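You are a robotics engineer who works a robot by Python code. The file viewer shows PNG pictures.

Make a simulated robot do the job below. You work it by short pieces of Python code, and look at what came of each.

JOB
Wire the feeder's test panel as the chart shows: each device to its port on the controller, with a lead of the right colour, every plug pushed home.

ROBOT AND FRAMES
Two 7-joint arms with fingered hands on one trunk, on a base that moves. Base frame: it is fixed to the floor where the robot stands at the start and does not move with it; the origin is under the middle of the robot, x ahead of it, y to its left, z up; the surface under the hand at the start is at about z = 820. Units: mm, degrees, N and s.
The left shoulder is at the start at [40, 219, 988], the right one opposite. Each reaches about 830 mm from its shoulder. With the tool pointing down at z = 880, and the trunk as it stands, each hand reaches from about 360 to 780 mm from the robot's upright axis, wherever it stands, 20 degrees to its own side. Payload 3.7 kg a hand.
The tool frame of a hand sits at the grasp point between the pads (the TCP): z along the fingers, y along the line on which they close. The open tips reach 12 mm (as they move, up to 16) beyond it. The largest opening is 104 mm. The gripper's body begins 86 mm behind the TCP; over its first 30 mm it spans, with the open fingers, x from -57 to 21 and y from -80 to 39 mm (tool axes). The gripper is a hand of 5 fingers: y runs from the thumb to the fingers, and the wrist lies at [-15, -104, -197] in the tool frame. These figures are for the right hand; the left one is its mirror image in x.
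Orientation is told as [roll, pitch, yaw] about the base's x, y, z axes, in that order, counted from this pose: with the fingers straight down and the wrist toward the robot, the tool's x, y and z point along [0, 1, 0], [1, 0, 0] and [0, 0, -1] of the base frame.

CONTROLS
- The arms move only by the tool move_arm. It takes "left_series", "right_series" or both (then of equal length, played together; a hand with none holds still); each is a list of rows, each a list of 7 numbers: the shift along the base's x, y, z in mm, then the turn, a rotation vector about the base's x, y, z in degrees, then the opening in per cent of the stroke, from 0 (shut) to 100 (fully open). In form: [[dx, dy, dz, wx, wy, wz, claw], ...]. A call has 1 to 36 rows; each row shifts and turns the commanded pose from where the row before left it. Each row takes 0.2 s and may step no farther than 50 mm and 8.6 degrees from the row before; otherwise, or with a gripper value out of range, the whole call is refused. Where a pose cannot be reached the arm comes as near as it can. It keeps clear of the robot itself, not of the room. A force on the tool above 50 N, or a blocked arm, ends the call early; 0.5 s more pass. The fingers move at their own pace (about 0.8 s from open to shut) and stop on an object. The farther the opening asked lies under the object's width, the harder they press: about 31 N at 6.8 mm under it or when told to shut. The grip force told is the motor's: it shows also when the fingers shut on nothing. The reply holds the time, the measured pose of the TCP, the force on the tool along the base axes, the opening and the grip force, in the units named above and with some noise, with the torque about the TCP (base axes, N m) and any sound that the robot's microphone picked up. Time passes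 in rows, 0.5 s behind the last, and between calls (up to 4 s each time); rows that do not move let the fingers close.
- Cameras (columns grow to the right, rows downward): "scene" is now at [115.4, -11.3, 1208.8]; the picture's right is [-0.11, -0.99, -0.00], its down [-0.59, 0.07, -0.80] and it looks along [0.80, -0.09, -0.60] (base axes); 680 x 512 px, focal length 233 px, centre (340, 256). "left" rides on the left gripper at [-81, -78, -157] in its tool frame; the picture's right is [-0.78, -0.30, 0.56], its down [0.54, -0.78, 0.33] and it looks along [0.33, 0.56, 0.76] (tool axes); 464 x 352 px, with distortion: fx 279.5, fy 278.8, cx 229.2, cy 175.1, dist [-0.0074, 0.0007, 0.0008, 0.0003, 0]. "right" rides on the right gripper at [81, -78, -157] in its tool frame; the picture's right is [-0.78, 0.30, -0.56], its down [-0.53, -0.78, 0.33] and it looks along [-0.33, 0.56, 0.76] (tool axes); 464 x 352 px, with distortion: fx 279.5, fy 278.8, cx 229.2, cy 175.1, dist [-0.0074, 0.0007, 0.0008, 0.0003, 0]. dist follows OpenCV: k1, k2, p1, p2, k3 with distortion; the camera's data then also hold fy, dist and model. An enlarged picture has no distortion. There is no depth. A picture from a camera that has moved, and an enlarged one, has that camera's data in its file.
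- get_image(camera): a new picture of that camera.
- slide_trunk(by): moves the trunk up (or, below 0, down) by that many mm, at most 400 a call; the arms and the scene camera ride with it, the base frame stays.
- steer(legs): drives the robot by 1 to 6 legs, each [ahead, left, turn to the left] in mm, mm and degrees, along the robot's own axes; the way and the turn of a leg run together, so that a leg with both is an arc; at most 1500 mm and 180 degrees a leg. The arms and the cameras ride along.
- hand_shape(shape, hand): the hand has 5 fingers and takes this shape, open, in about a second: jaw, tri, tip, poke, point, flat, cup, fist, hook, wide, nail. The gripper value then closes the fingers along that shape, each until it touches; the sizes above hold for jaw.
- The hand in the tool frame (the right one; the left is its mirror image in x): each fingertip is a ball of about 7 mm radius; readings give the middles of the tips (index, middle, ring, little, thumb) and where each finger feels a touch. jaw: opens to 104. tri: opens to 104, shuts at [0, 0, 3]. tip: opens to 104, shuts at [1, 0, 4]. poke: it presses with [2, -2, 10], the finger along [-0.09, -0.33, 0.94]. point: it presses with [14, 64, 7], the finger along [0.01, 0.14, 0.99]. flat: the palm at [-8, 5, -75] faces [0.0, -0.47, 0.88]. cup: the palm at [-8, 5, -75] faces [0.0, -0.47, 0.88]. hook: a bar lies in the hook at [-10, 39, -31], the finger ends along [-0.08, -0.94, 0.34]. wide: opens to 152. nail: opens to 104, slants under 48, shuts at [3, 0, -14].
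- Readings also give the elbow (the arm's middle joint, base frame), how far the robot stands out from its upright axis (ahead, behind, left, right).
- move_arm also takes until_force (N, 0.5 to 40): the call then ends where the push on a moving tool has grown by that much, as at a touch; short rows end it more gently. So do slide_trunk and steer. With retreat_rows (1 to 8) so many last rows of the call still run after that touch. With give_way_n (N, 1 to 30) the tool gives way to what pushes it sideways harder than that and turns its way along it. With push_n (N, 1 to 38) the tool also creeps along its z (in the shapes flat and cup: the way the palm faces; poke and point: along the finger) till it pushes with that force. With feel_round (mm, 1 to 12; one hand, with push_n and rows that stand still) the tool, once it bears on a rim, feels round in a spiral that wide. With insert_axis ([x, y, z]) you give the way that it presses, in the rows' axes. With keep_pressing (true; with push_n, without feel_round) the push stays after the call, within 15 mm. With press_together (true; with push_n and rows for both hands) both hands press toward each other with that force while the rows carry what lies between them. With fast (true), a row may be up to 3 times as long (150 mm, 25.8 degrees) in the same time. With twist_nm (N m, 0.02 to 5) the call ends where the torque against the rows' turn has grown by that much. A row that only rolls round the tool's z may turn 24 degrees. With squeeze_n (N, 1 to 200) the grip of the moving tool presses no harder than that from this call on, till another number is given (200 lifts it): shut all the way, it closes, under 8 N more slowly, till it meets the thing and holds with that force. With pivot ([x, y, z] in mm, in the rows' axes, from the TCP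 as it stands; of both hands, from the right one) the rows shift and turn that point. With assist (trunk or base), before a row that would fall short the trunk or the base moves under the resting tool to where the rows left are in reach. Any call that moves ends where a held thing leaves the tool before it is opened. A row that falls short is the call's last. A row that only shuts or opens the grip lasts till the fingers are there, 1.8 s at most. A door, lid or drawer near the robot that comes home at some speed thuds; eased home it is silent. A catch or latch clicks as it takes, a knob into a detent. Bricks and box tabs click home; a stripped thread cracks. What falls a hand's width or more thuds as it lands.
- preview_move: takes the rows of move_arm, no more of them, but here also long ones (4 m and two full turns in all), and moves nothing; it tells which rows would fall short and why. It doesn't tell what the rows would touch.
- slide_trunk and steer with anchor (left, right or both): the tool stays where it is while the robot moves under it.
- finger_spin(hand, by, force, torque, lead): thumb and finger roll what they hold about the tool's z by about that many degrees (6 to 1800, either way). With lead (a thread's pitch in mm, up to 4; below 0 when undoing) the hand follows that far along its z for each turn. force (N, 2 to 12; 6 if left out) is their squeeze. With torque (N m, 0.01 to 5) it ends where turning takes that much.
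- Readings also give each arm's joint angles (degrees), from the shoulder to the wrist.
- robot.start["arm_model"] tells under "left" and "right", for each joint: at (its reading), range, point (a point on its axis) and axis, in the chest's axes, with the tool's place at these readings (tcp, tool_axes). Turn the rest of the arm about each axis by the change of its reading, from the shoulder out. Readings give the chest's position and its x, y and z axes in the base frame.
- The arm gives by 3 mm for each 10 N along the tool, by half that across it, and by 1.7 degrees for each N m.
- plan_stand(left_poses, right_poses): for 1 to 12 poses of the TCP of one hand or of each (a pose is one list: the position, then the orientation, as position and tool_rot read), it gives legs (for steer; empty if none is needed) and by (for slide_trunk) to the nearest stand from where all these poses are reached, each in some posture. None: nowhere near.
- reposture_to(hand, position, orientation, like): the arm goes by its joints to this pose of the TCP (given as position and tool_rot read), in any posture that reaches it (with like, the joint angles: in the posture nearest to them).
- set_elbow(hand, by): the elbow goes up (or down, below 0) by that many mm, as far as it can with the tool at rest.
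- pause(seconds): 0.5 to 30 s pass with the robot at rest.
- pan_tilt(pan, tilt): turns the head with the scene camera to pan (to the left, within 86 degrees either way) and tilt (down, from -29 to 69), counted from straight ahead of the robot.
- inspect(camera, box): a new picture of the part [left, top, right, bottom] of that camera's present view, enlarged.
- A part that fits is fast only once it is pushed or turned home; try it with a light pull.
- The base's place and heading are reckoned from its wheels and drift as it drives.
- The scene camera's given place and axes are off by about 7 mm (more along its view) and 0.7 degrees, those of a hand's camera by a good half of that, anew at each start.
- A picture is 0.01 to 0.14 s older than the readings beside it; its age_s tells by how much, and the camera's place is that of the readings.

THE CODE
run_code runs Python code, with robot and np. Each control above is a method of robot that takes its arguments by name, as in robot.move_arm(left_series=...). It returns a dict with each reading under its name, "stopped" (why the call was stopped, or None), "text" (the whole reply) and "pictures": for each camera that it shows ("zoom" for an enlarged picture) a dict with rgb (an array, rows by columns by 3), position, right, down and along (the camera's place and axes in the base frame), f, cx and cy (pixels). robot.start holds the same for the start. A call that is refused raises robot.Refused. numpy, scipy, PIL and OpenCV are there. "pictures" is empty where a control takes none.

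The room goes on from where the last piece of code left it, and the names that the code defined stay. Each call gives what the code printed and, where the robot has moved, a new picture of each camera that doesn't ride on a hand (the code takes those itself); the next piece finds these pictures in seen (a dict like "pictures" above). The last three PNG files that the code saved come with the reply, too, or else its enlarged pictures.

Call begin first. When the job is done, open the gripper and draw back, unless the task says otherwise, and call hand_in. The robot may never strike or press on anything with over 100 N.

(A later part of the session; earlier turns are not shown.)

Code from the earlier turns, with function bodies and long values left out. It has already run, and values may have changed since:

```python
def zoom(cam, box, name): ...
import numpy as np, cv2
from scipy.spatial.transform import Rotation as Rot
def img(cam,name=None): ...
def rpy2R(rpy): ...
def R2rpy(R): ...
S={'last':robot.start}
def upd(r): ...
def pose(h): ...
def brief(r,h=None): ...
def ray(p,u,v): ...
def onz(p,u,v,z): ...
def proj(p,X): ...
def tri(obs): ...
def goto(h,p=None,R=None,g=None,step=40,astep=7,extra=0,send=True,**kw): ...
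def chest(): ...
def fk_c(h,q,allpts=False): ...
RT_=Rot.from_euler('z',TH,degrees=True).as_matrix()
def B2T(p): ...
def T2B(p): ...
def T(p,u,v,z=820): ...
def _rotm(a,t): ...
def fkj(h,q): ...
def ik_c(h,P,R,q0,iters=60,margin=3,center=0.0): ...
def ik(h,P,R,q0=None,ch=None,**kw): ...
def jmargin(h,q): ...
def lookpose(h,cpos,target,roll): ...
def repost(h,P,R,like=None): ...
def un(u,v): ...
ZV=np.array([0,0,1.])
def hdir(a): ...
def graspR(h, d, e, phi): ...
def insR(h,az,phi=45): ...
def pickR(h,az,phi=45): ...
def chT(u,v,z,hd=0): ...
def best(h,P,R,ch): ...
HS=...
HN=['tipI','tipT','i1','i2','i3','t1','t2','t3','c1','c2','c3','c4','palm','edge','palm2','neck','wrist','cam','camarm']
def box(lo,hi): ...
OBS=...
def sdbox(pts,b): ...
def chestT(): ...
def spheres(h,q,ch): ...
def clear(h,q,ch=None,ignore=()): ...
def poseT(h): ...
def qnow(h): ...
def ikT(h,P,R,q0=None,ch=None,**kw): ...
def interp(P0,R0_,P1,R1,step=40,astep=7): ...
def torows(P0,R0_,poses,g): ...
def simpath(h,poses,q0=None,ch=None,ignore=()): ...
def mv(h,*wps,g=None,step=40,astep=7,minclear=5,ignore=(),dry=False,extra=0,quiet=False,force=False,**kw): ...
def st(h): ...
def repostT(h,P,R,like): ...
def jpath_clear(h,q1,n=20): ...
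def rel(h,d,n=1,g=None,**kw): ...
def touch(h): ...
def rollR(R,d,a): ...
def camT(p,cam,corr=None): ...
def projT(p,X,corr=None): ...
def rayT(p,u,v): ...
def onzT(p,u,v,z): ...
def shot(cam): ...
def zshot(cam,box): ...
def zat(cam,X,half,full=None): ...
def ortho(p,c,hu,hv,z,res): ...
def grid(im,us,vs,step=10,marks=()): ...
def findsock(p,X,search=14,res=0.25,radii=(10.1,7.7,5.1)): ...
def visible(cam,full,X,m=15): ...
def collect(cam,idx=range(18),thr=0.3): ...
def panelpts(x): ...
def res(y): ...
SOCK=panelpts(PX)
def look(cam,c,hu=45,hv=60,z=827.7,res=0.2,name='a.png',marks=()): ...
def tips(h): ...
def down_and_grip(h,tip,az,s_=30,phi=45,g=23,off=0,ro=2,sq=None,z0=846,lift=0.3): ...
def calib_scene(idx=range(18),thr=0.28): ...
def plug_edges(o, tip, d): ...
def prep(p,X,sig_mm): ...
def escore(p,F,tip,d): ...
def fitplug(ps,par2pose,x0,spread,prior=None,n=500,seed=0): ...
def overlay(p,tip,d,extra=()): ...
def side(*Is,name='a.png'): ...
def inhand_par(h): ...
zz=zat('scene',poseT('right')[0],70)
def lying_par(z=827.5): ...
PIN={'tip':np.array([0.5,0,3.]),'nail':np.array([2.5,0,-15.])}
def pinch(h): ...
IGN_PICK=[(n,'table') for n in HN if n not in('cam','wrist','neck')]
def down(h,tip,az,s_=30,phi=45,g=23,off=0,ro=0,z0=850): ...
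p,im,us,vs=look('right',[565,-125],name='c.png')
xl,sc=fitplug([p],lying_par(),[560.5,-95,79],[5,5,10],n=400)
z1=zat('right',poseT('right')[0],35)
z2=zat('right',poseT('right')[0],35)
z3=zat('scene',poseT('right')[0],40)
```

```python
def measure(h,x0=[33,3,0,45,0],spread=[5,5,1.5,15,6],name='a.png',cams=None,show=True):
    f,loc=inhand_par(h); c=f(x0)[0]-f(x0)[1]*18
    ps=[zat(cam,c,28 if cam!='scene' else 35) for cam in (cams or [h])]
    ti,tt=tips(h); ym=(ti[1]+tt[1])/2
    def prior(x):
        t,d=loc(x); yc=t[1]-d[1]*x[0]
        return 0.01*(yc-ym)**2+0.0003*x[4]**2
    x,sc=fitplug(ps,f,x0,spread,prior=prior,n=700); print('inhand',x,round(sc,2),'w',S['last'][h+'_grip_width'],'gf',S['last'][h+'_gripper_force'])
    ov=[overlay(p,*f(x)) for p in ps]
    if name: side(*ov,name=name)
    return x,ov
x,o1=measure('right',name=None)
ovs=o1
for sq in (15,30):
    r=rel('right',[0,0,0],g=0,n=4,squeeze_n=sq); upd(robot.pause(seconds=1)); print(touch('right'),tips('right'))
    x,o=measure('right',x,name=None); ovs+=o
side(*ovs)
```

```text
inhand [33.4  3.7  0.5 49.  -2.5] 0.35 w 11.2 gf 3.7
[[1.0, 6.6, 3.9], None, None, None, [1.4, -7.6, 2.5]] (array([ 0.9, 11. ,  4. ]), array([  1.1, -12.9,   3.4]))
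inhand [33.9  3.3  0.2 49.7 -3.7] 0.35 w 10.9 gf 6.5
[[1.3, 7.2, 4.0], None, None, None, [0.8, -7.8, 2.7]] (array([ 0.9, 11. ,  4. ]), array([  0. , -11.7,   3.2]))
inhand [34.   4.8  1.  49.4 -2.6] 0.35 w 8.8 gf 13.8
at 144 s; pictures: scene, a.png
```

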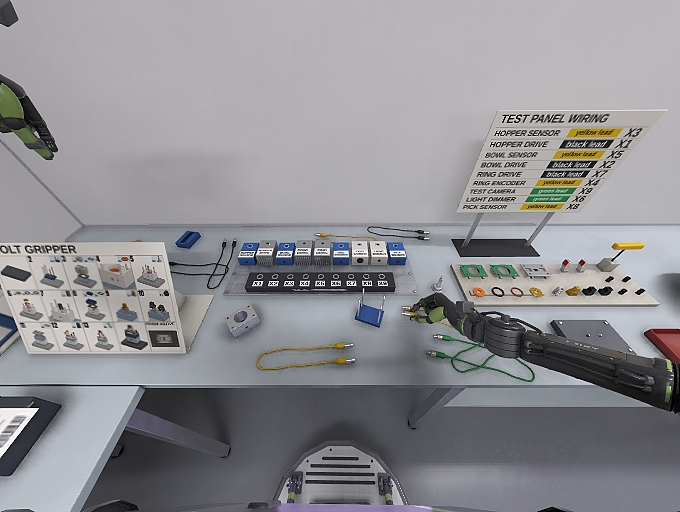

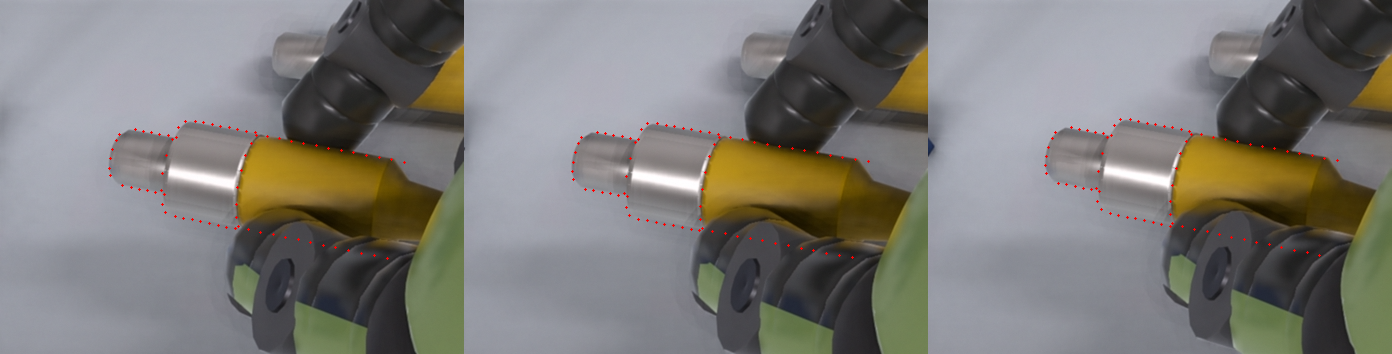

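```python
def plug_edges(o,tip,d):
    pts=[];tan=[]
    view=tip-d*20-o; view/=np.linalg.norm(view); n=np.cross(d,view); n/=np.linalg.norm(n); b=np.cross(n,d); b=-b if b@view>0 else b
    for s0,s1,r,k in [(1.5,8.5,4.5,6),(11,21,7.5,8),(23,41,7.15,8)]:
        for sg in (-1,1):
            for s_ in np.linspace(s0,s1,k): pts.append(tip-d*s_+sg*r*n); tan.append(d)
    front=(d@view)<0
    for s_,r,sd,ths in [(0,3.7,-1 if front else 1,np.linspace(-55,55,6)),(10,7.4,1 if front else -1,np.r_[np.linspace(-80,-45,3),np.linspace(45,80,3)]),(22,7.4,1,np.linspace(-70,70,8))]:
        for t in np.radians(ths):
            pts.append(tip-d*s_+r*(np.cos(t)*b*sd+np.sin(t)*n)); tan.append(-np.sin(t)*b*sd+np.cos(t)*n)
    return np.array(pts),np.array(tan)
mv('right',([575,-135,900],None),([640,-120,935],insR('right',15)),astep=5,dry=True)
```

```text
sim {'err': np.float64(0.2), 'jm': 36, 'dj': 8, 'clear': (38.3, 'i1', 'posts'), 'q': array([  82.,   57., -106.,   92.,  -40.,   26.,   53.])}
every row is in reach
right fingertips at the last pose, as now bent (base frame): [[624.0, -180.0, 929.0], [589.0, -198.0, 980.0], [597.0, -199.0, 997.0], [601.0, -200.0, 1009.0], [628.0, -203.0, 931.0]]
at 144 s; pictures: scene
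```

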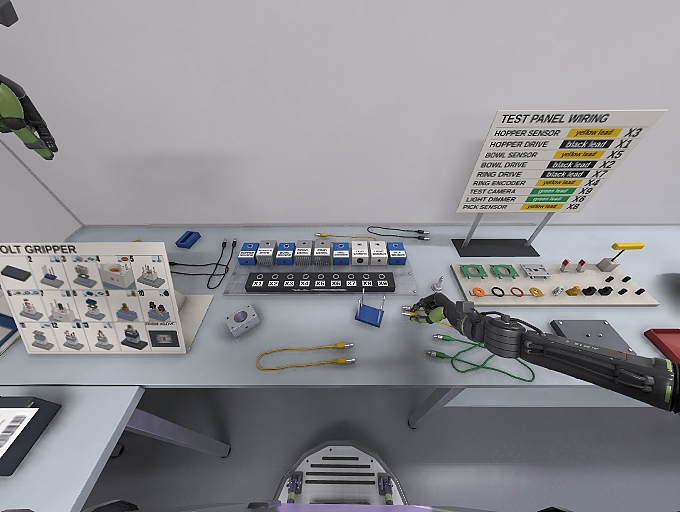

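```python
mv('right',([575,-135,900],None),([640,-120,935],insR('right',15)),astep=5,extra=3); print(touch('right'))
x,o=measure('right',x,spread=[5,10,1.5,25,8],name='a.png')
z3=zat('scene',poseT('right')[0]+[-60,-60,0],170); side(z3['rgb'],name='b.png'); img('right','c.png');
```

```text
sim {'err': np.float64(0.2), 'jm': 36, 'dj': 8, 'clear': (38.3, 'i1', 'posts'), 'q': array([  82.,   57., -106.,   92.,  -40.,   26.,   53.])}
right T [ 641.6 -120.1  932.8] F [-0.8  0.4 -0.7] w 9.6 gf 13.7 q [  80.   57. -104.   92.  -42.   26.   55.] clr (37.5, 'i1', 'posts')
  > right_touch: [[0.9, 6.3, 3.6], -, -, -, [1.2, -6.1, 3.2]]
[[0.9, 6.3, 3.6], None, None, None, [1.2, -6.1, 3.2]]
inhand [32.5  6.4 -0.1 50.1 -2. ] 0.33 w 9.6 gf 13.7
at 151 s; pictures: scene, a.png, b.png, c.png
```

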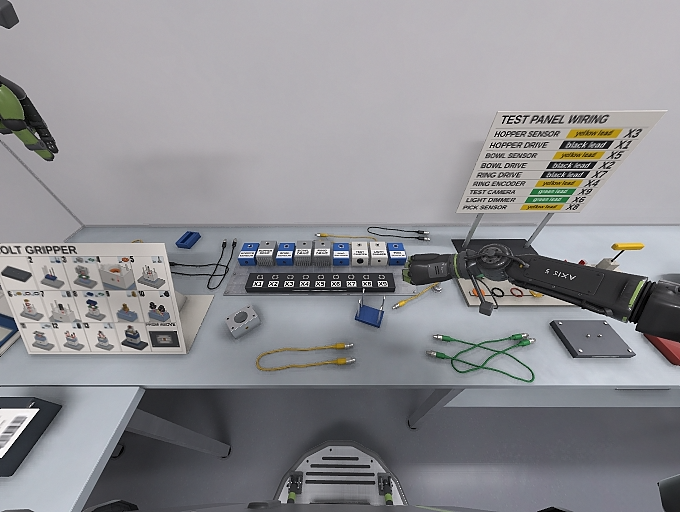

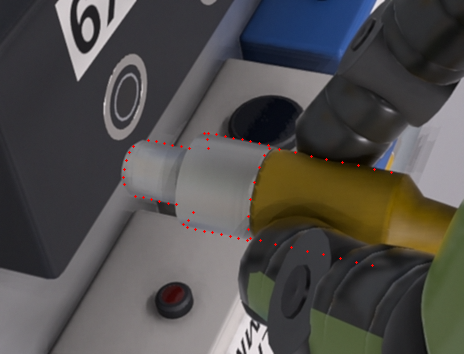

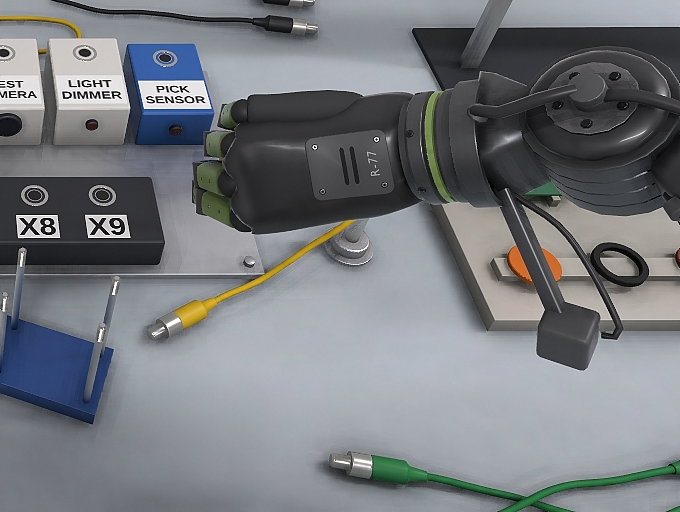

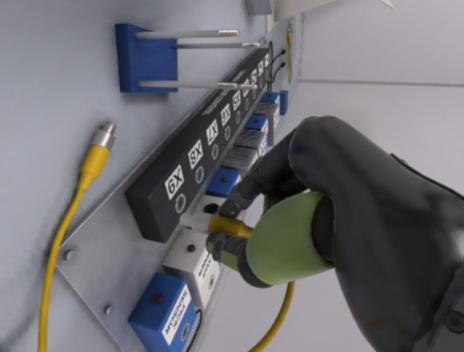

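```python
mv('right',([640,-120,985],None),([660,-30,985],None),step=20,extra=1)
z3=zat('scene',[640,-180,840],150); side(z3['rgb'],img('right')['rgb'],name='b.png')
```

```text
sim {'err': np.float64(0.0), 'jm': 33, 'dj': 3, 'clear': (48.0, 'i1', 'posts'), 'q': array([  94.,   45., -114.,   94.,  -50.,   18.,   76.])}
right T [660.  -29.7 985.1] F [ 0.  -0.1  0.5] w 9.6 gf 13.4 q [  97.   45. -116.   95.  -48.   18.   76.] clr (74.9, 'i1', 'posts')
  > right_touch: [[-0.1, 6.6, 3.6], -, -, -, [0.7, -7.0, 3.0]]
at 153 s; pictures: scene, b.png
```

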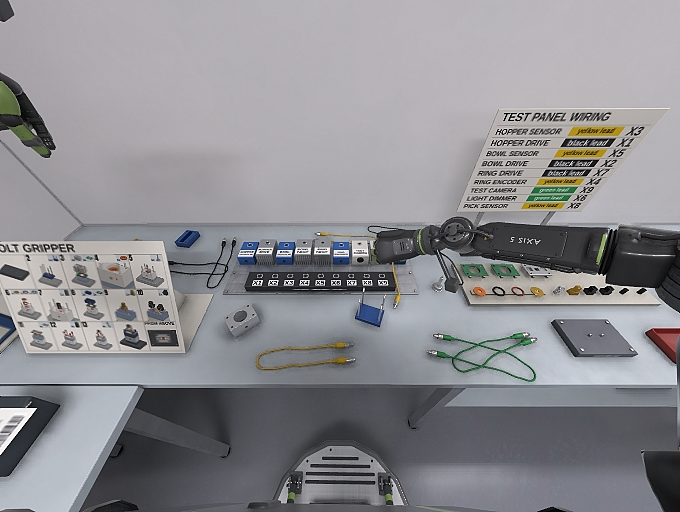

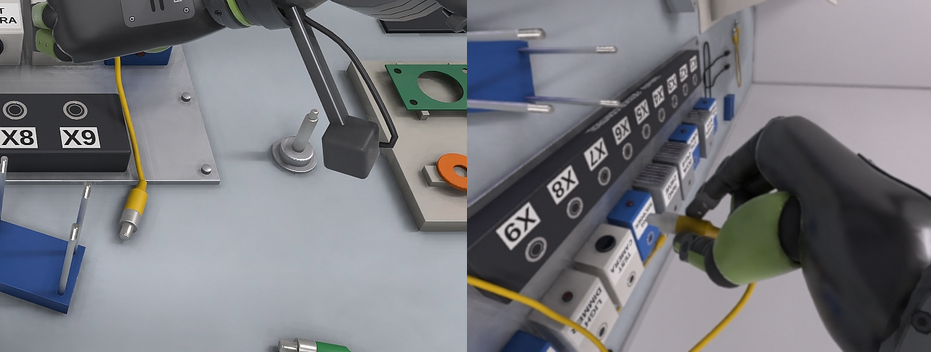

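```python
def minrot(a,b):
    a=a/np.linalg.norm(a); b=b/np.linalg.norm(b); c=np.cross(a,b); n=np.linalg.norm(c)
    return np.eye(3) if n<1e-9 else Rot.from_rotvec(c/n*np.arctan2(n,a@b)).as_matrix()
def ins_pose(h,x,X,az,up):
    t,d=inhand_par(h)[1](x); Rn=insR(h,az); R=minrot(Rn@d,-ZV)@Rn
    return np.array(X)+ZV*up-R@t,R
def tipT(h,x): return inhand_par(h)[0](x)
def seesock(h,X,search=7):
    z=zat(h,X,24); Y,pk,im=findsock(z,X,search=search); return Y,pk,z
IGN_INS=[(n,o) for n in ('tipI','tipT') for o in ('ctrl','dev')]
h='right'; X=SOCK[7]
mv(h,ins_pose(h,x,X,15,25),extra=3,ignore=IGN_INS)
x,o=measure(h,x,spread=[3,4,1,8,4],name=None); Y,pk,z=seesock(h,X); print(Y-X,pk)
mv(h,ins_pose(h,x,Y,15,5),extra=3,ignore=IGN_INS,step=10)
x,o2=measure(h,x,spread=[3,4,1,8,4],name=None); Y2,pk,z=seesock(h,X); print(Y2-X,pk, 'tip-sock',tipT(h,x)[0]-Y2,tipT(h,x)[1]*57.3)
ring=[Y2+[10*np.cos(a),10*np.sin(a),0] for a in np.arange(0,6.28,.4)]+[Y2]
side(o[0],overlay(z,*tipT(h,x),extra=ring))
```

```text
sim {'err': np.float64(0.1), 'jm': 39, 'dj': 11, 'clear': (26.6, 'i3', 'posts'), 'q': array([ 75.,  40., -99.,  82., -45.,  17.,  57.])}
right T [688.9 -10.8 914.2] F [-0.2 -0.6 -1.1] w 9.3 gf 13.6 q [  76.   40. -100.   83.  -45.   16.   58.] clr (28.5, 'i3', 'posts')
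  > right_touch: [[0.8, 6.3, 4.0], -, -, -, [-0.3, -6.5, 2.9]]
inhand [32.4  7.1  0.1 52.4 -4.8] 0.4 w 9.3 gf 13.6
[ 0.1 -0.4  0. ] 0.6935791969299316
sim {'err': np.float64(0.0), 'jm': 50, 'dj': 4, 'clear': (10.1, 'i3', 'posts'), 'q': array([ 65.,  40., -89.,  79., -42.,  19.,  47.])}
right T [686.9 -11.6 893.5] F [-0.6 -0.4 -0.5] w 9.4 gf 13.6 q [ 65.  40. -89.  80. -42.  19.  47.] clr (9.6, 'i3', 'posts')
  > right_touch: [[0.6, 7.8, 4.0], -, -, -, [0.1, -7.4, 3.1]]
inhand [31.8  5.1  0.1 50.4 -3.7] 0.41 w 9.4 gf 13.6
[-0.4  0.1  0. ] 0.65189528465271 tip-sock [-1.3 -0.7  6.1] [  1.8   1.8 -57.2]
at 156 s; pictures: scene, a.png
```

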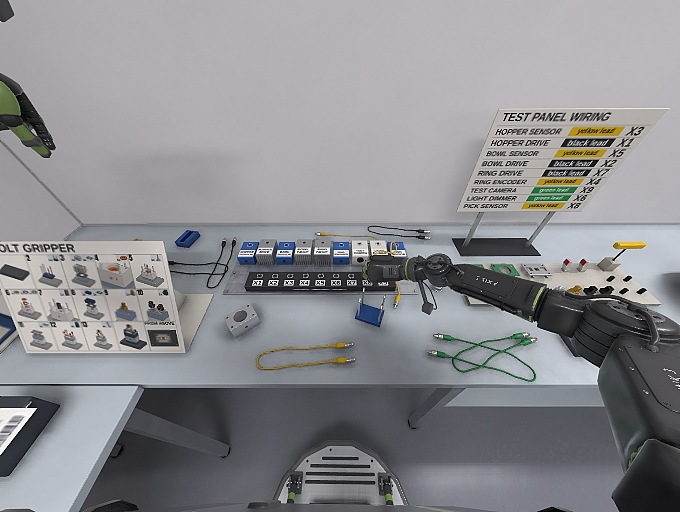

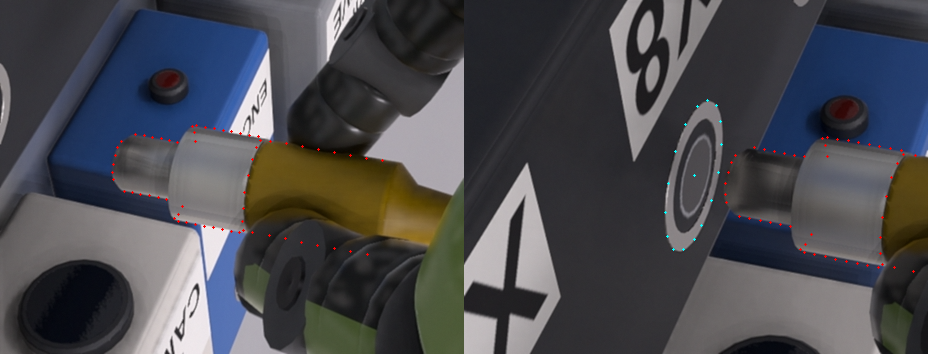

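```python
del OBS['posts']
for k,(a,b) in enumerate([(556,21),(590,9),(532,-33),(566,-47)]): OBS['post%d'%k]=box([a-4,b-2,820],[a+10,b+10,926])
OBS['fixbase']=box([525,-55,820],[603,35,838])
e=Y2-tipT(h,x)[0]; rel(h,[e[0],e[1],0],n=2); upd(robot.pause(seconds=.5)); print(tipT(h,x)[0]-Y2)
r=rel(h,[0,0,-18],n=12,until_force=4); st(h); print('tip-sock',tipT(h,x)[0]-Y2)
z=zat(h,X+[0,0,12],30); side(overlay(z,*tipT(h,x),extra=ring))
```

```text
[0.  0.2 6.2]
right T [688.9 -10.3 887.1] F [ 0.2 -0.9 -0.6] w 7.8 gf 22.6 q [ 64.  40. -88.  79. -42.  19.  45.] clr (11.2, 'i3', 'post1')
  > right_touch: [[1.3, 6.4, 4.0], -, -, -, [-0.2, -6.8, 3.2]]
  > stopped in row 7 (right hand): the force on the tool changed by as much as was asked; the commanded pose now lies on the row's line, as far along as the tool got
tip-sock [ 0.8  0.6 -0.3]
at 160 s; pictures: scene, a.png
```

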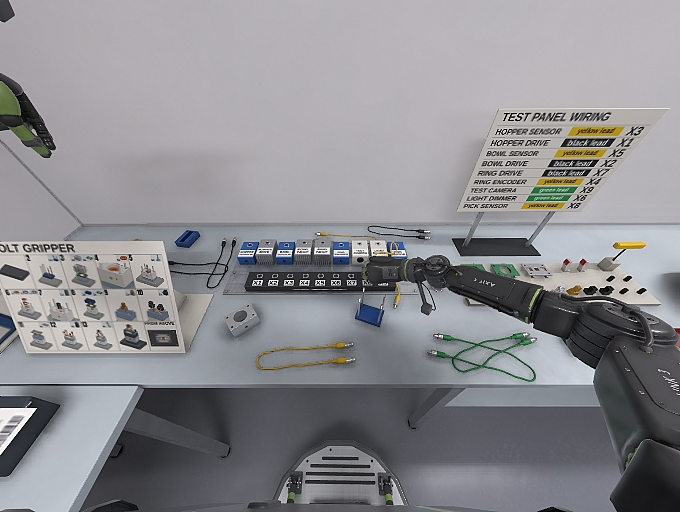

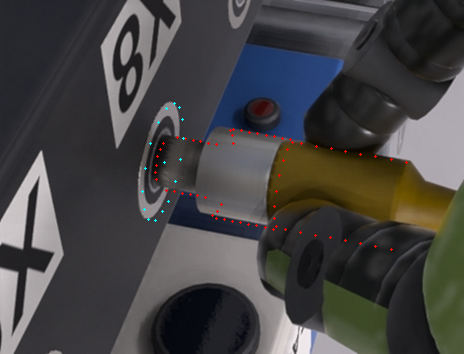

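```python
r=rel(h,[0,0,0],n=5,push_n=12,feel_round=4,insert_axis=[0,0,-1]); st(h); print(r['stopped']); print(r['text'][-500:]); print('tip-sock',tipT(h,x)[0]-Y2)
x2,o=measure(h,x,spread=[4,5,1,12,5],name=None); print('tip-sock',tipT(h,x2)[0]-Y2)
z=zat(h,X+[0,0,12],30); side(z['rgb'],o[0])
```

```text
right T [687.1  -9.6 879.6] F [ 0.2 -2.5  8.6] w 7.0 gf 30.2 q [ 62.  39. -87.  78. -41.  19.  43.] clr (9.9, 'i3', 'post1')
  > right_touch: [[0.3, 6.9, 3.9], -, -, -, [-0.6, -6.9, 3.1]]
  > the right tool went since the first touch: [-0.9, -0.5, -3.4]
None
t angles: [61.5, 39.2, -86.7, 77.8, -41.1, 19.2, 43.1]
right_elbow: [315.3, -364.9, 1104.0]
right joints allow a turn about the tool's z of: [100.0, -210.0]
the right tool went since the first touch: [-0.9, -0.5, -3.4]
trunk travel left (down, up): [-461.0, 10.0]
robot x, y, heading: [92.4, 63.4, -6.5]
stands out: [620.0, 297.0, 584.0, 471.0]
chest position: [97.0, 65.3, 1223.9]
chest axes: [[0.9937, -0.1118, -0.0018], [0.1118, 0.9937, -0.0008], [0.0019, 0.0006, 1.0]]
head pan, tilt: [0.0, 45.1]
tip-sock [-0.8  1.6 -7.7]
inhand [31.9  6.5 -0.  32.9  2.5] 0.36 w 7.0 gf 30.2
tip-sock [ 8.4  7.2 -3.6]
at 177 s; pictures: scene, a.png
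```

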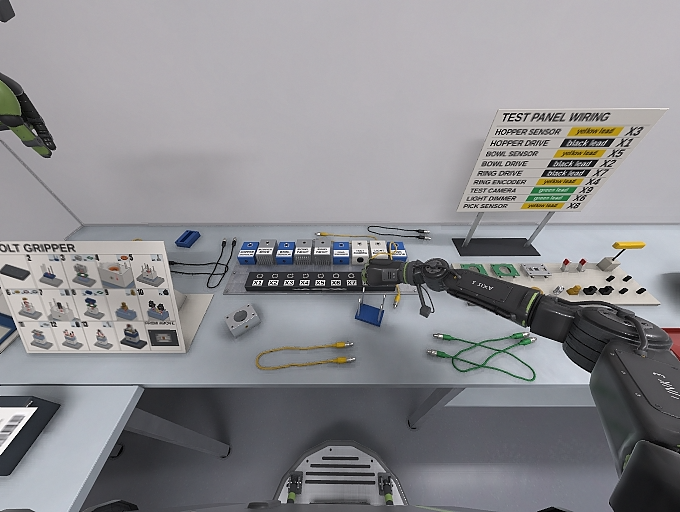

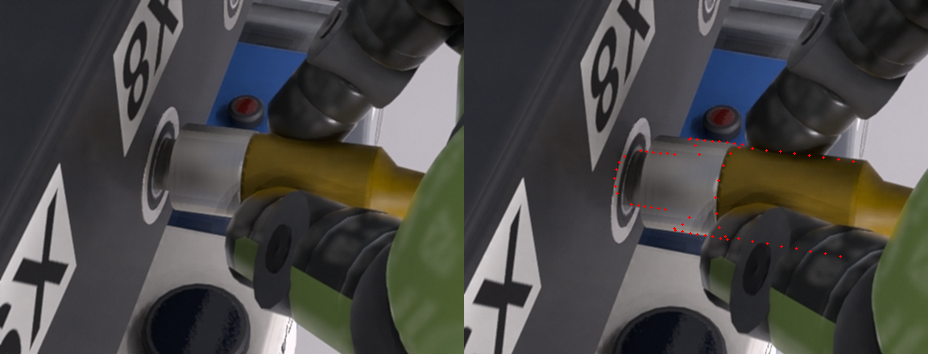

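```python
r=rel(h,[0,0,-9],n=9,until_force=16); st(h); print('tip-sock',tipT(h,x)[0]-Y2); print([l for l in r['text'].split('\n') if not l.startswith(('left','right_f','chest','robot','head','stands','trunk'))])
z=zat(h,X+[0,0,12],30); side(z['rgb'])
```

```text
right T [688.   -8.2 874.6] F [-0.7 -3.6 15.3] w 7.0 gf 30.1 q [ 60.  38. -85.  76. -41.  20.  42.] clr (9.0, 'tipT', 'ctrl')
  > right_touch: [[-0.5, 7.3, 3.9], -, -, -, [0.0, -5.8, 2.4]]
tip-sock [  0.2   3.  -12.7]
['time: 178.9', 'right_position: [682.8, -84.8, 874.6]', 'right_tool_rot: [-53.4, -5.3, 99.1]', 'right_wrist_force: [-1.1, -3.5, 15.3]', 'right_torque: [-0.01, -0.03, -0.02]', 'right_grip_width: 7.0', 'right_gripper_force: 30.1', 'right_shape: tip', 'right_touch: [[-0.5, 7.3, 3.9], -, -, -, [0.0, -5.8, 2.4]]', 'right_joint angles: [60.2, 38.5, -85.4, 76.5, -40.8, 19.6, 41.7]', 'right_elbow: [316.0, -365.4, 1094.1]', "right joints allow a turn about the tool's z of: [100.0, -210.0]", 'heard: snap']
at 179 s; pictures: scene, a.png
```

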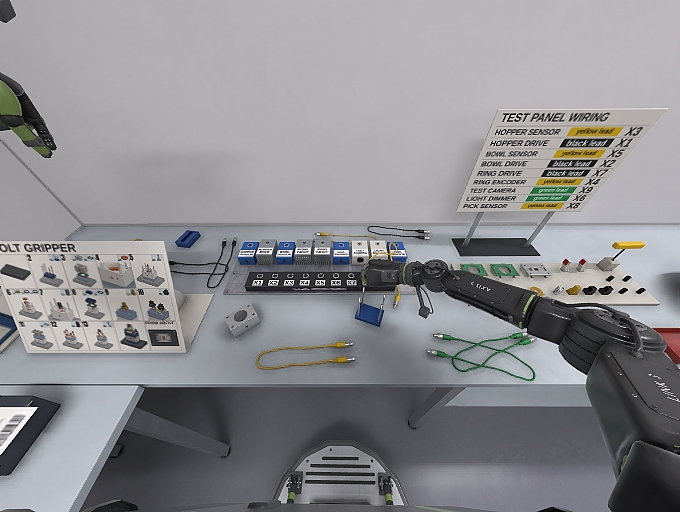

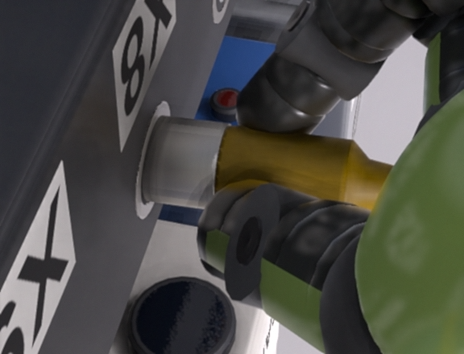

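```python
def heard(r): return [l for l in r['text'].split('\n') if l.startswith('heard')]
def st(h):
    r=S['last']; P,R=poseT(h)
    print(h,'T',P,'F',RT_.T@np.array(r[h+'_wrist_force']),'w',r[h+'_grip_width'],'gf',r[h+'_gripper_force'],'q',np.round(qnow(h)).astype(int),'clr',clear(h,qnow(h)),heard(r))
def Fz(h,t=0.6):
    r=upd(robot.pause(seconds=t)); return RT_.T@np.array(r[h+'_wrist_force'])
for i in range(6):
    r=rel(h,[0,0,1.5],n=1); F=Fz(h); print(poseT(h)[0][2],F,heard(r))
    if F[2]<-2.5: break
r=rel(h,[0,0,-1],n=1)
r=rel(h,[0,0,0],g=32); st(h)
e=hdir(15)
mv(h,(poseT(h)[0]-e*22+ZV*14,None),(poseT(h)[0]-e*45+ZV*60+[0,-20,0],None),([560,-130,1000],None),ignore=IGN_INS,step=20)
z3=zat('scene',[700,-100,860],170); side(z3['rgb'],img('right')['rgb'],name='b.png')
```

```text
874.9 [ 0.7 -2.  13.2] []
875.1 [ 1.6 -2.4 12. ] []
874.8 [ 1.6 -1.7  9.8] []
875.1 [ 3.1 -0.5  7.6] []
875.3 [ 1.4 -1.2  7.1] []
876.3 [ 2.1 -1.1  3.8] []
right T [687.8  -9.6 876.8] F [0.3 0.1 0.1] w 33.6 gf 0.0 q [ 61  39 -87  77 -41  19  43] clr (10.6, 'i3', 'post1') []
sim {'err': np.float64(0.0), 'jm': 30, 'dj': 4, 'clear': (4.4, 'i2', 'post1'), 'q': array([ 75.,  76., -94., 114., -42.,  22.,  52.])}
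Traceback (most recent call last):
  File "code41", line 14, in <module>
    mv(h,(poseT(h)[0]-e*22+ZV*14,None),(poseT(h)[0]-e*45+ZV*60+[0,-20,0],None),([560,-130,1000],None),ignore=IGN_INS,step=20)
    ~~^^^^^^^^^^^^^^^^^^^^^^^^^^^^^^^^^^^^^^^^^^^^^^^^^^^^^^^^^^^^^^^^^^^^^^^^^^^^^^^^^^^^^^^^^^^^^^^^^^^^^^^^^^^^^^^^^^^^^^^
  File "code18", line 68, in mv
    if sim['clear'][0]<minclear: raise RuntimeError('clearance %s'%(sim,))
                                 ^^^^^^^^^^^^^^^^^^^^^^^^^^^^^^^^^^^^^^^^^
RuntimeError: clearance {'err': np.float64(0.0), 'jm': 30, 'dj': 4, 'clear': (4.4, 'i2', 'post1'), 'q': array([ 75.,  76., -94., 114., -42.,  22.,  52.])}
at 187 s; pictures: scene
```

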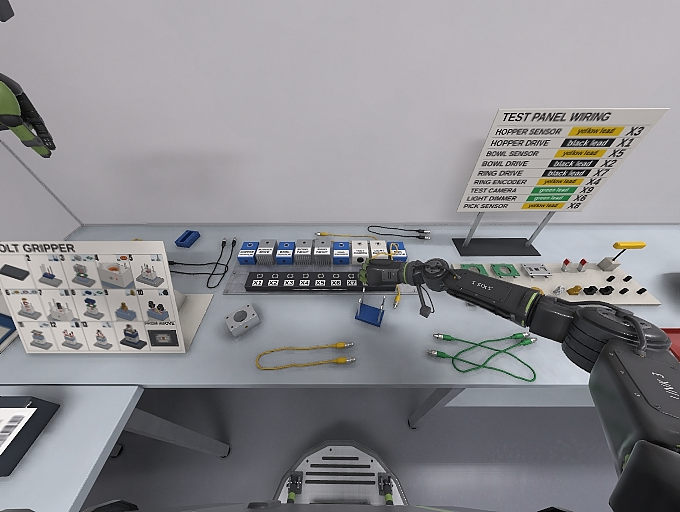

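```python
P=poseT(h)[0]
mv(h,(P-e*20+ZV*26,None),(P-e*45+ZV*70+[0,-10,0],None),([560,-130,1000],None),ignore=IGN_INS,step=20)
z3=zat('scene',[700,-100,860],170); side(z3['rgb'],img('right')['rgb'],name='b.png')
```

```text
sim {'err': np.float64(0.0), 'jm': 30, 'dj': 4, 'clear': (6.2, 'i3', 'post1'), 'q': array([ 76.,  76., -95., 114., -41.,  22.,  51.])}
right T [ 560.4 -129.9  996.9] F [ 0.4  0.3 -0.2] w 33.6 gf 0.1 q [ 77  76 -95 115 -41  22  51] clr (86.7, 'tipI', 'post3') []
at 191 s; pictures: scene, b.png
```

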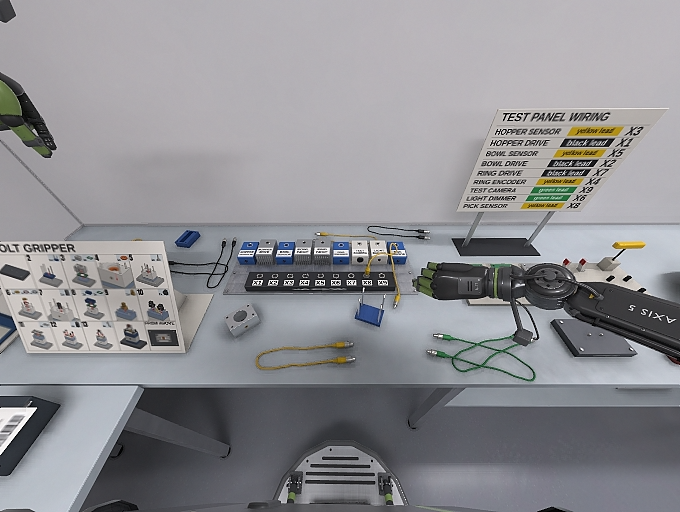

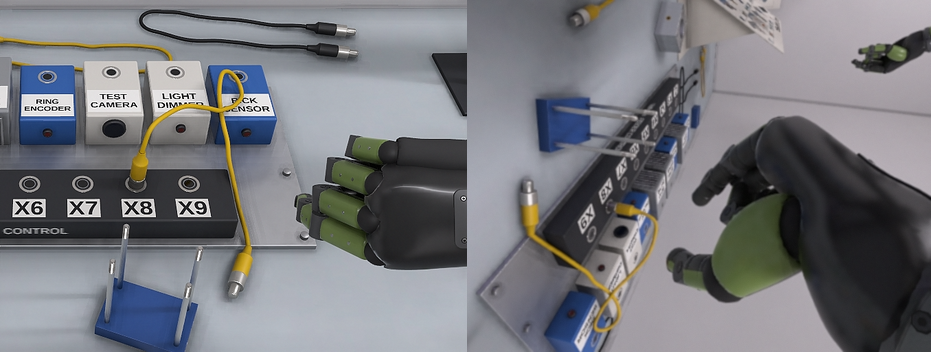

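```python
HS[8]=[-11,24,-37,9]; HS[9]=[-28,20,-42,9]; HS[10]=[-44,16,-46,8.5]; HS[16,3]=50
OBS['plate']=box([630,-172,820],[880,450,824.5])
def addplug(i):
    X=SOCK[i]; OBS['plug%d'%i]=box([X[0]-7.5,X[1]-7.5,X[2]],[X[0]+7.5,X[1]+7.5,X[2]+50])
addplug(7)
p,im,us,vs=look('scene',[610,-110],hu=50,hv=70)
def pickpose(h,tip,az,phi,s_=31,ro=1,zp=830.7,off=0):
    a=hdir(az); R=rollR(pickR(h,az,phi),a,ro if h=='right' else -ro)
    return np.array([tip[0],tip[1],zp])-a*s_+R[:,1]*[1,1,0]*off-R@(PIN['tip']*([1,1,1] if h=='right' else [-1,1,1])),R
IGN_PICK=[(n,'table') for n in ('tipI','tipT','c3','c2','c1','i1','t1')]
def options(tip,az,hands=('right','left'),phis=(45,55,65,75,90,105),ch=None):
    for h in hands:
        for phi in phis:
            P,R=pickpose(h,tip,az,phi); o=best(h,P,R,ch or chestT())
            o=[(m,q,clear(h,q,ch,ignore=IGN_PICK)) for m,q in o]; o.sort(key=lambda t:-(min(t[0],25)+min(t[2][0],20)))
            print(h,phi,[(round(m),np.round(q).astype(int).tolist(),c) for m,q,c in o[:1]])
xl,sc=fitplug([p],lying_par(),[575,-98,165],[12,12,20],n=1500); print(xl,sc); side(overlay(p,*lying_par()(xl)),name='b.png')
options(xl[:2],xl[2])
```

```text
[590.4 -87.4 155.8] 0.5579194014963915
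right 45 []
right 55 []
right 65 [(36, [60, 25, -62, 38, 107, -78, -58], (-4.3, 'c1', 'ctrl'))]
right 75 [(49, [58, 34, -68, 57, 105, -66, -52], (-0.7, 'tipI', 'plate'))]
right 90 [(65, [62, 42, -80, 76, 97, -47, -44], (-0.6, 'tipI', 'plate'))]
right 105 [(54, [45, 43, -59, 90, 65, -49, -35], (-0.5, 'tipI', 'plate'))]
left 45 []
left 55 []
left 65 []
left 75 []
left 90 []
left 105 [(3, [70, -20, -97, 18, -57, 55, 82], (0.2, 'tipT', 'plate'))]
at 191 s; pictures: a.png, b.png
```

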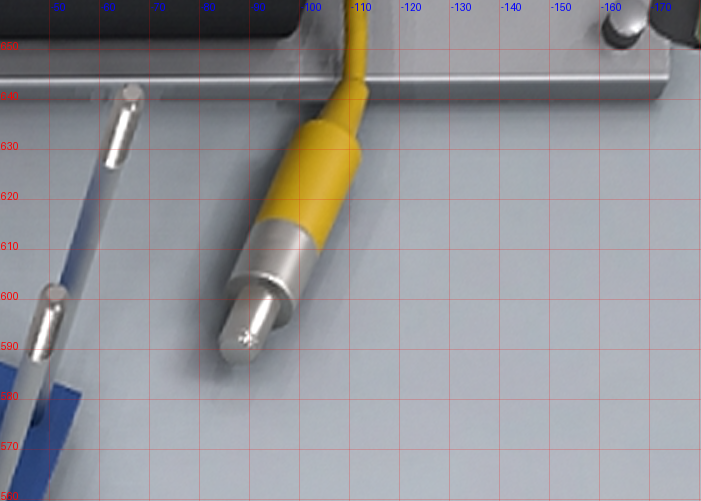

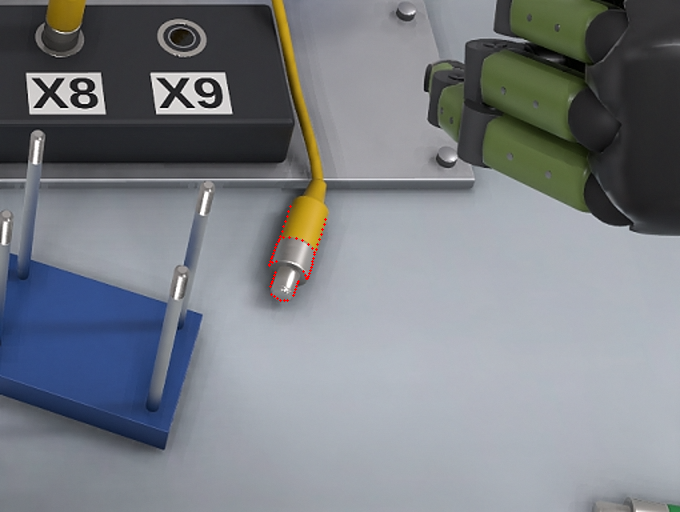

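```python
OBS['plate']=box([638,-172,820],[880,450,825.5])
h='right'
P,R=pickpose(h,xl[:2],xl[2],88,s_=28)
mv(h,([590,-130,1000],pickR(h,120,70)),(P+[0,0,110],R),dry=True)
mv(h,([590,-130,1000],pickR(h,120,70)),(P+[0,0,110],R),g=45)
upd(robot.pause(seconds=.5)); p,im,us,vs=look('right',[610,-100],hu=45,hv=50,name='a.png')
xl,sc=fitplug([p],lying_par(),xl,[6,6,10],n=500); print(xl,sc); side(overlay(p,*lying_par()(xl)),img('right')['rgb'],name='b.png')
```

```text
sim {'err': np.float64(0.0), 'jm': 1, 'dj': 12, 'clear': (52.8, 'tipI', 'post3'), 'q': array([ 100.,   43., -122.,   84.,  -49.,   38.,  133.])}
every row is in reach
right fingertips at the last pose, as now bent (base frame): [[614.0, -146.0, 940.0], [609.0, -175.0, 991.0], [622.0, -186.0, 999.0], [632.0, -193.0, 1004.0], [589.0, -188.0, 941.0]]
sim {'err': np.float64(0.0), 'jm': 1, 'dj': 12, 'clear': (52.8, 'tipI', 'post3'), 'q': array([ 100.,   43., -122.,   84.,  -49.,   38.,  133.])}
right T [615.3 -97.1 944.7] F [-0.1  0.9  0.7] w 45.6 gf 0.0 q [ 100   44 -121   85  -50   39  134] clr (50.8, 'tipI', 'post3') []
[591.9 -86.5 156.5] 0.5866317317634742
at 196 s; pictures: scene, a.png, b.png
```

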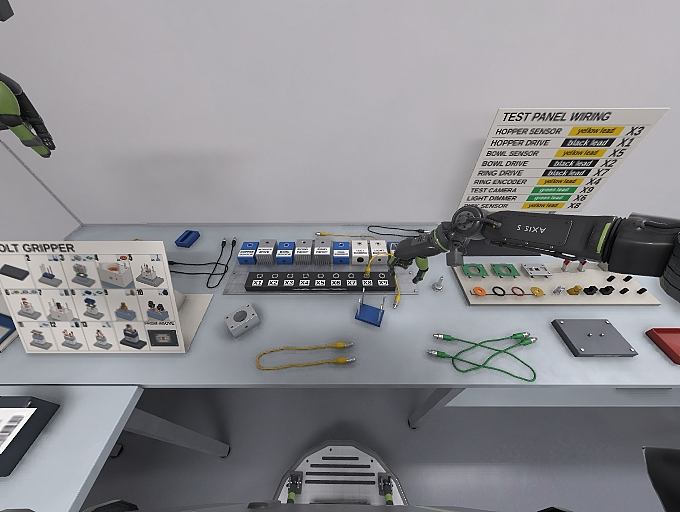

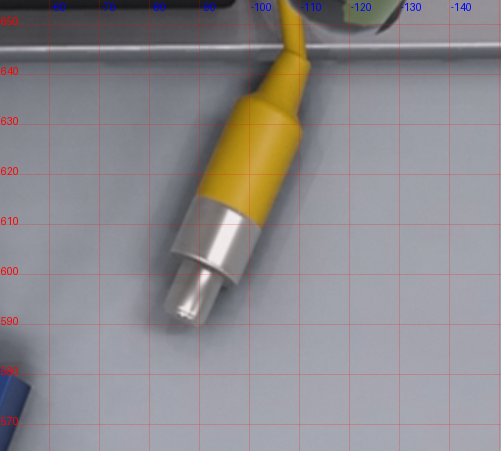

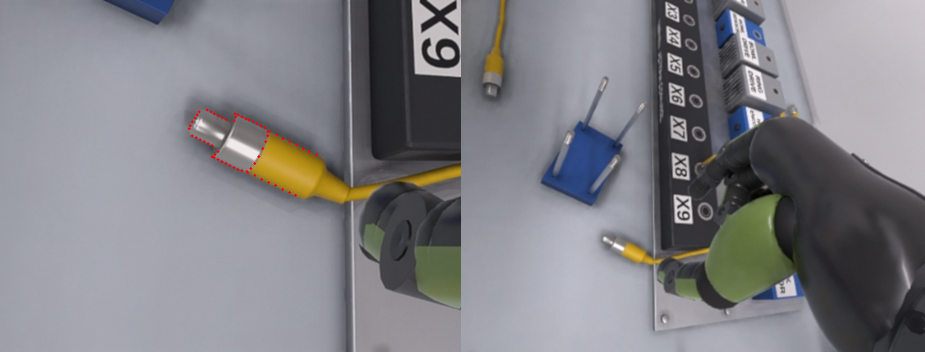

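```python
def grip(h,tip,az,phi=45,s_=31,g=23,off=0,ro=1,zsurf=820,up=20,sq=8,minclear=0,ignore=()):
    P,R=pickpose(h,tip,az,phi,s_,ro,zp=zsurf+10.7,off=off); cur=poseT(h)[0]; ig=IGN_PICK+list(ignore)
    mv(h,([P[0],P[1],max(cur[2],P[2]+up)],R),(P+ZV*up,R),g=g,quiet=True,ignore=ig,step=25,extra=2,minclear=minclear)
    print('sim at grip',simpath(h,[(P,R)],ignore=ig)['clear'])
    e=P-poseT(h)[0]; rel(h,[e[0],e[1],-(up-8)],n=3); e=P-poseT(h)[0]
    r=rel(h,[e[0]*0.7,e[1]*0.7,-14],n=7,until_force=2.5); e=poseT(h)[0]-P; print('down err',e,touch(h),bool(r['stopped']))
    if e[2]>3: print('TOO HIGH'); return False
    r=rel(h,[0,0,0],g=0,n=5,squeeze_n=sq,push_n=4,insert_axis=[0,0,-1]); print('closed',poseT(h)[0]-P,'w',r[h+'_grip_width'],touch(h))
    r=rel(h,[0,0,12],n=2); r=rel(h,[0,0,0],n=3,squeeze_n=30); print('lifted w',r[h+'_grip_width'],'gf',r[h+'_gripper_force'],touch(h))
    return r[h+'_grip_width']>6
ok=grip(h,xl[:2],xl[2],phi=88,s_=28)
if ok:
    P,R=pickpose(h,[560,-75],85,88,s_=28)
    mv(h,(P+[0,0,14],R),astep=5,step=15,ignore=IGN_PICK)
    r=rel(h,[0,0,-16],n=8,until_force=2); r=rel(h,[0,0,0],g=24); r=rel(h,[0,0,45],n=3); 
    p,im,us,vs=look('right',[560,-105],hu=40,hv=55,name='a.png'); z3=zat('scene',[650,-130,860],150); side(z3['rgb'],img('right')['rgb'],name='b.png')
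```

```text
sim at grip (5.9, 'tipI', 'plate')
down err [-0.1  0.4 -0.8] [[2.7, 20.2, 12.2], None, None, None, None] True
closed [-0.3 -1.  -0.9] w 9.6 [[2.2, 8.4, 7.1], None, None, None, [-0.3, -7.8, 3.1]]
lifted w 6.8 gf 30.2 [[1.4, 7.0, 4.2], None, None, None, [0.1, -7.0, 2.1]]
sim {'err': np.float64(92.4), 'jm': 1, 'dj': 67, 'clear': (13.3, 'tipI', 'plate'), 'q': array([ 101.,   34., -143.,  112.,   30.,  -50.,  120.])}
Traceback (most recent call last):
  File "code45", line 15, in <module>
    mv(h,(P+[0,0,14],R),astep=5,step=15,ignore=IGN_PICK)
    ~~^^^^^^^^^^^^^^^^^^^^^^^^^^^^^^^^^^^^^^^^^^^^^^^^^^
  File "code18", line 72, in mv
    if 'would fall short' in t: raise RuntimeError(t[:400])
                                ^^^^^^^^^^^^^^^^^^^^^^^^^^^
RuntimeError: right hand would fall short: row 12, 13, 14, 15 (row 12: joint 5, 7 at its end (1 is at the shoulder); short by 4.0 mm and 4.0 degrees; another posture of the arm reaches the last pose; with assist the robot looks for a place from which the rows are in reach)
right fingertips at the last pose, as now bent (base frame): [[553.0, -166.0, 843.0], [540.0, -175.0, 905.0], [535.0, -192.0, 912.0], [531.0
at 204 s; pictures: scene
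```

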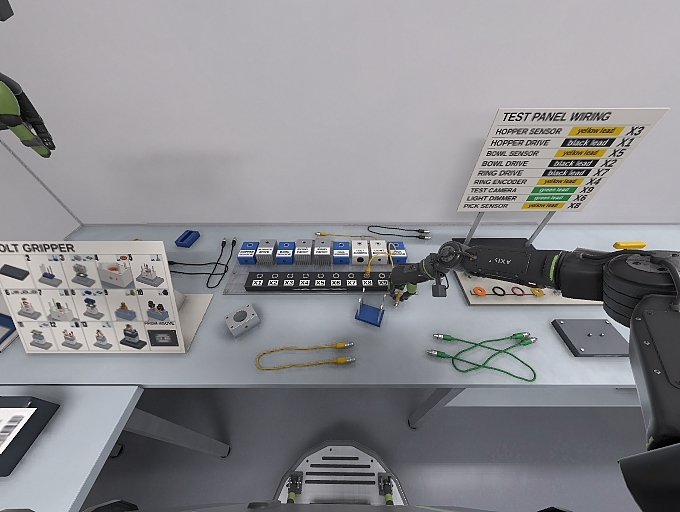

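```python
def prev(h,*wps,step=40,astep=7):
    P0,Ra=poseT(h); poses=[]; Pc,Rc=P0,Ra
    for P,R in wps:
        P=Pc if P is None else np.array(P,float); R=Rc if R is None else R
        poses+=interp(Pc,Rc,P,R,step,astep); Pc,Rc=P,R
    t=robot.preview_move(**{h+'_series':torows(P0,Ra,poses,S['g'+h])[:36]})['text']
    return 'ok' if 'would fall short' not in t else t[:150]
print(qnow(h))
for az in (85,95,105):
    P,R=pickpose(h,[560,-75],az,88,s_=28); print(az,prev(h,(P+[0,0,14],R)),simpath(h,interp(*poseT(h),P+[0,0,14],R)))
```

```text
[  85.5   39.9 -118.5   76.5  -49.7   32.4  124.3]
85 right hand would fall short: row 9, 10, 11 (row 9: joint 5, 7 at its end (1 is at the shoulder); short by 5.0 mm and 6.0 degrees; another posture of t {'err': np.float64(89.4), 'jm': 1, 'dj': 69, 'clear': (1.0, 'tipT', 'table'), 'q': array([ 101.,   34., -143.,  112.,   30.,  -49.,  120.])}
95 right hand would fall short: row 8, 9 (row 8: joint 5, 7 at its end (1 is at the shoulder); short by 3.0 mm and 4.0 degrees; another posture of the ar {'err': np.float64(0.2), 'jm': 1, 'dj': 115, 'clear': (12.8, 'tipI', 'table'), 'q': array([  83.,   48., -117.,  111.,   31.,  -51.,   88.])}
105 ok {'err': np.float64(65.1), 'jm': 1, 'dj': 14, 'clear': (9.7, 'tipI', 'table'), 'q': array([  99.,   41., -146.,   93.,  -48.,    0.,  171.])}
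at 204 s; pictures: scene
```

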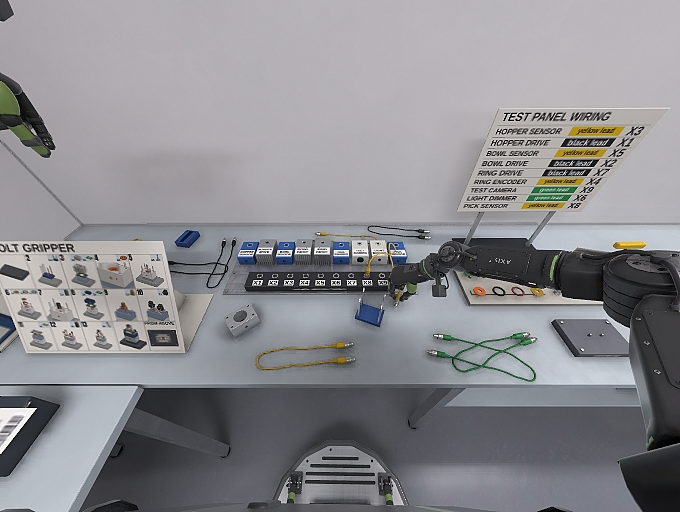

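```python
P,R=pickpose(h,[555,-78],105,88,s_=28)
mv(h,(P+[0,0,14],R),ignore=IGN_PICK,astep=5)
r=rel(h,[0,0,-16],n=8,until_force=2); r=rel(h,[0,0,0],g=24); r=rel(h,[0,0,60],n=3); r=rel(h,[0,0,0],g=50)
p,im,us,vs=look('right',[560,-105],hu=40,hv=55,name='a.png'); z3=zat('scene',[650,-130,860],150); side(z3['rgb'],img('right')['rgb'],name='b.png')
xl,sc=fitplug([p],lying_par(),[555,-78,105],[8,8,15],n=800); print(xl,sc); options(xl[:2],xl[2],hands=['right'],phis=(45,55))
```

```text
sim {'err': np.float64(65.9), 'jm': 1, 'dj': 12, 'clear': (14.2, 'tipI', 'plate'), 'q': array([  99.,   43., -146.,   94.,  -49.,    0.,  171.])}
right T [ 564.3 -106.7  849.4] F [-0.1 -0.1 -0.9] w 6.6 gf 30.2 q [  11    8   -3  109 -164   84  173] clr (20.7, 'tipI', 'table') []
[547.9 -80.9 137.2] 0.5423528235072256
right 45 [(43, [65, 38, -99, 50, -26, 63, 129], (2.9, 'c3', 'plate'))]
right 55 [(49, [46, 40, -56, 64, 109, -66, -34], (13.0, 'c3', 'plate'))]
at 216 s; pictures: scene, a.png, b.png
```

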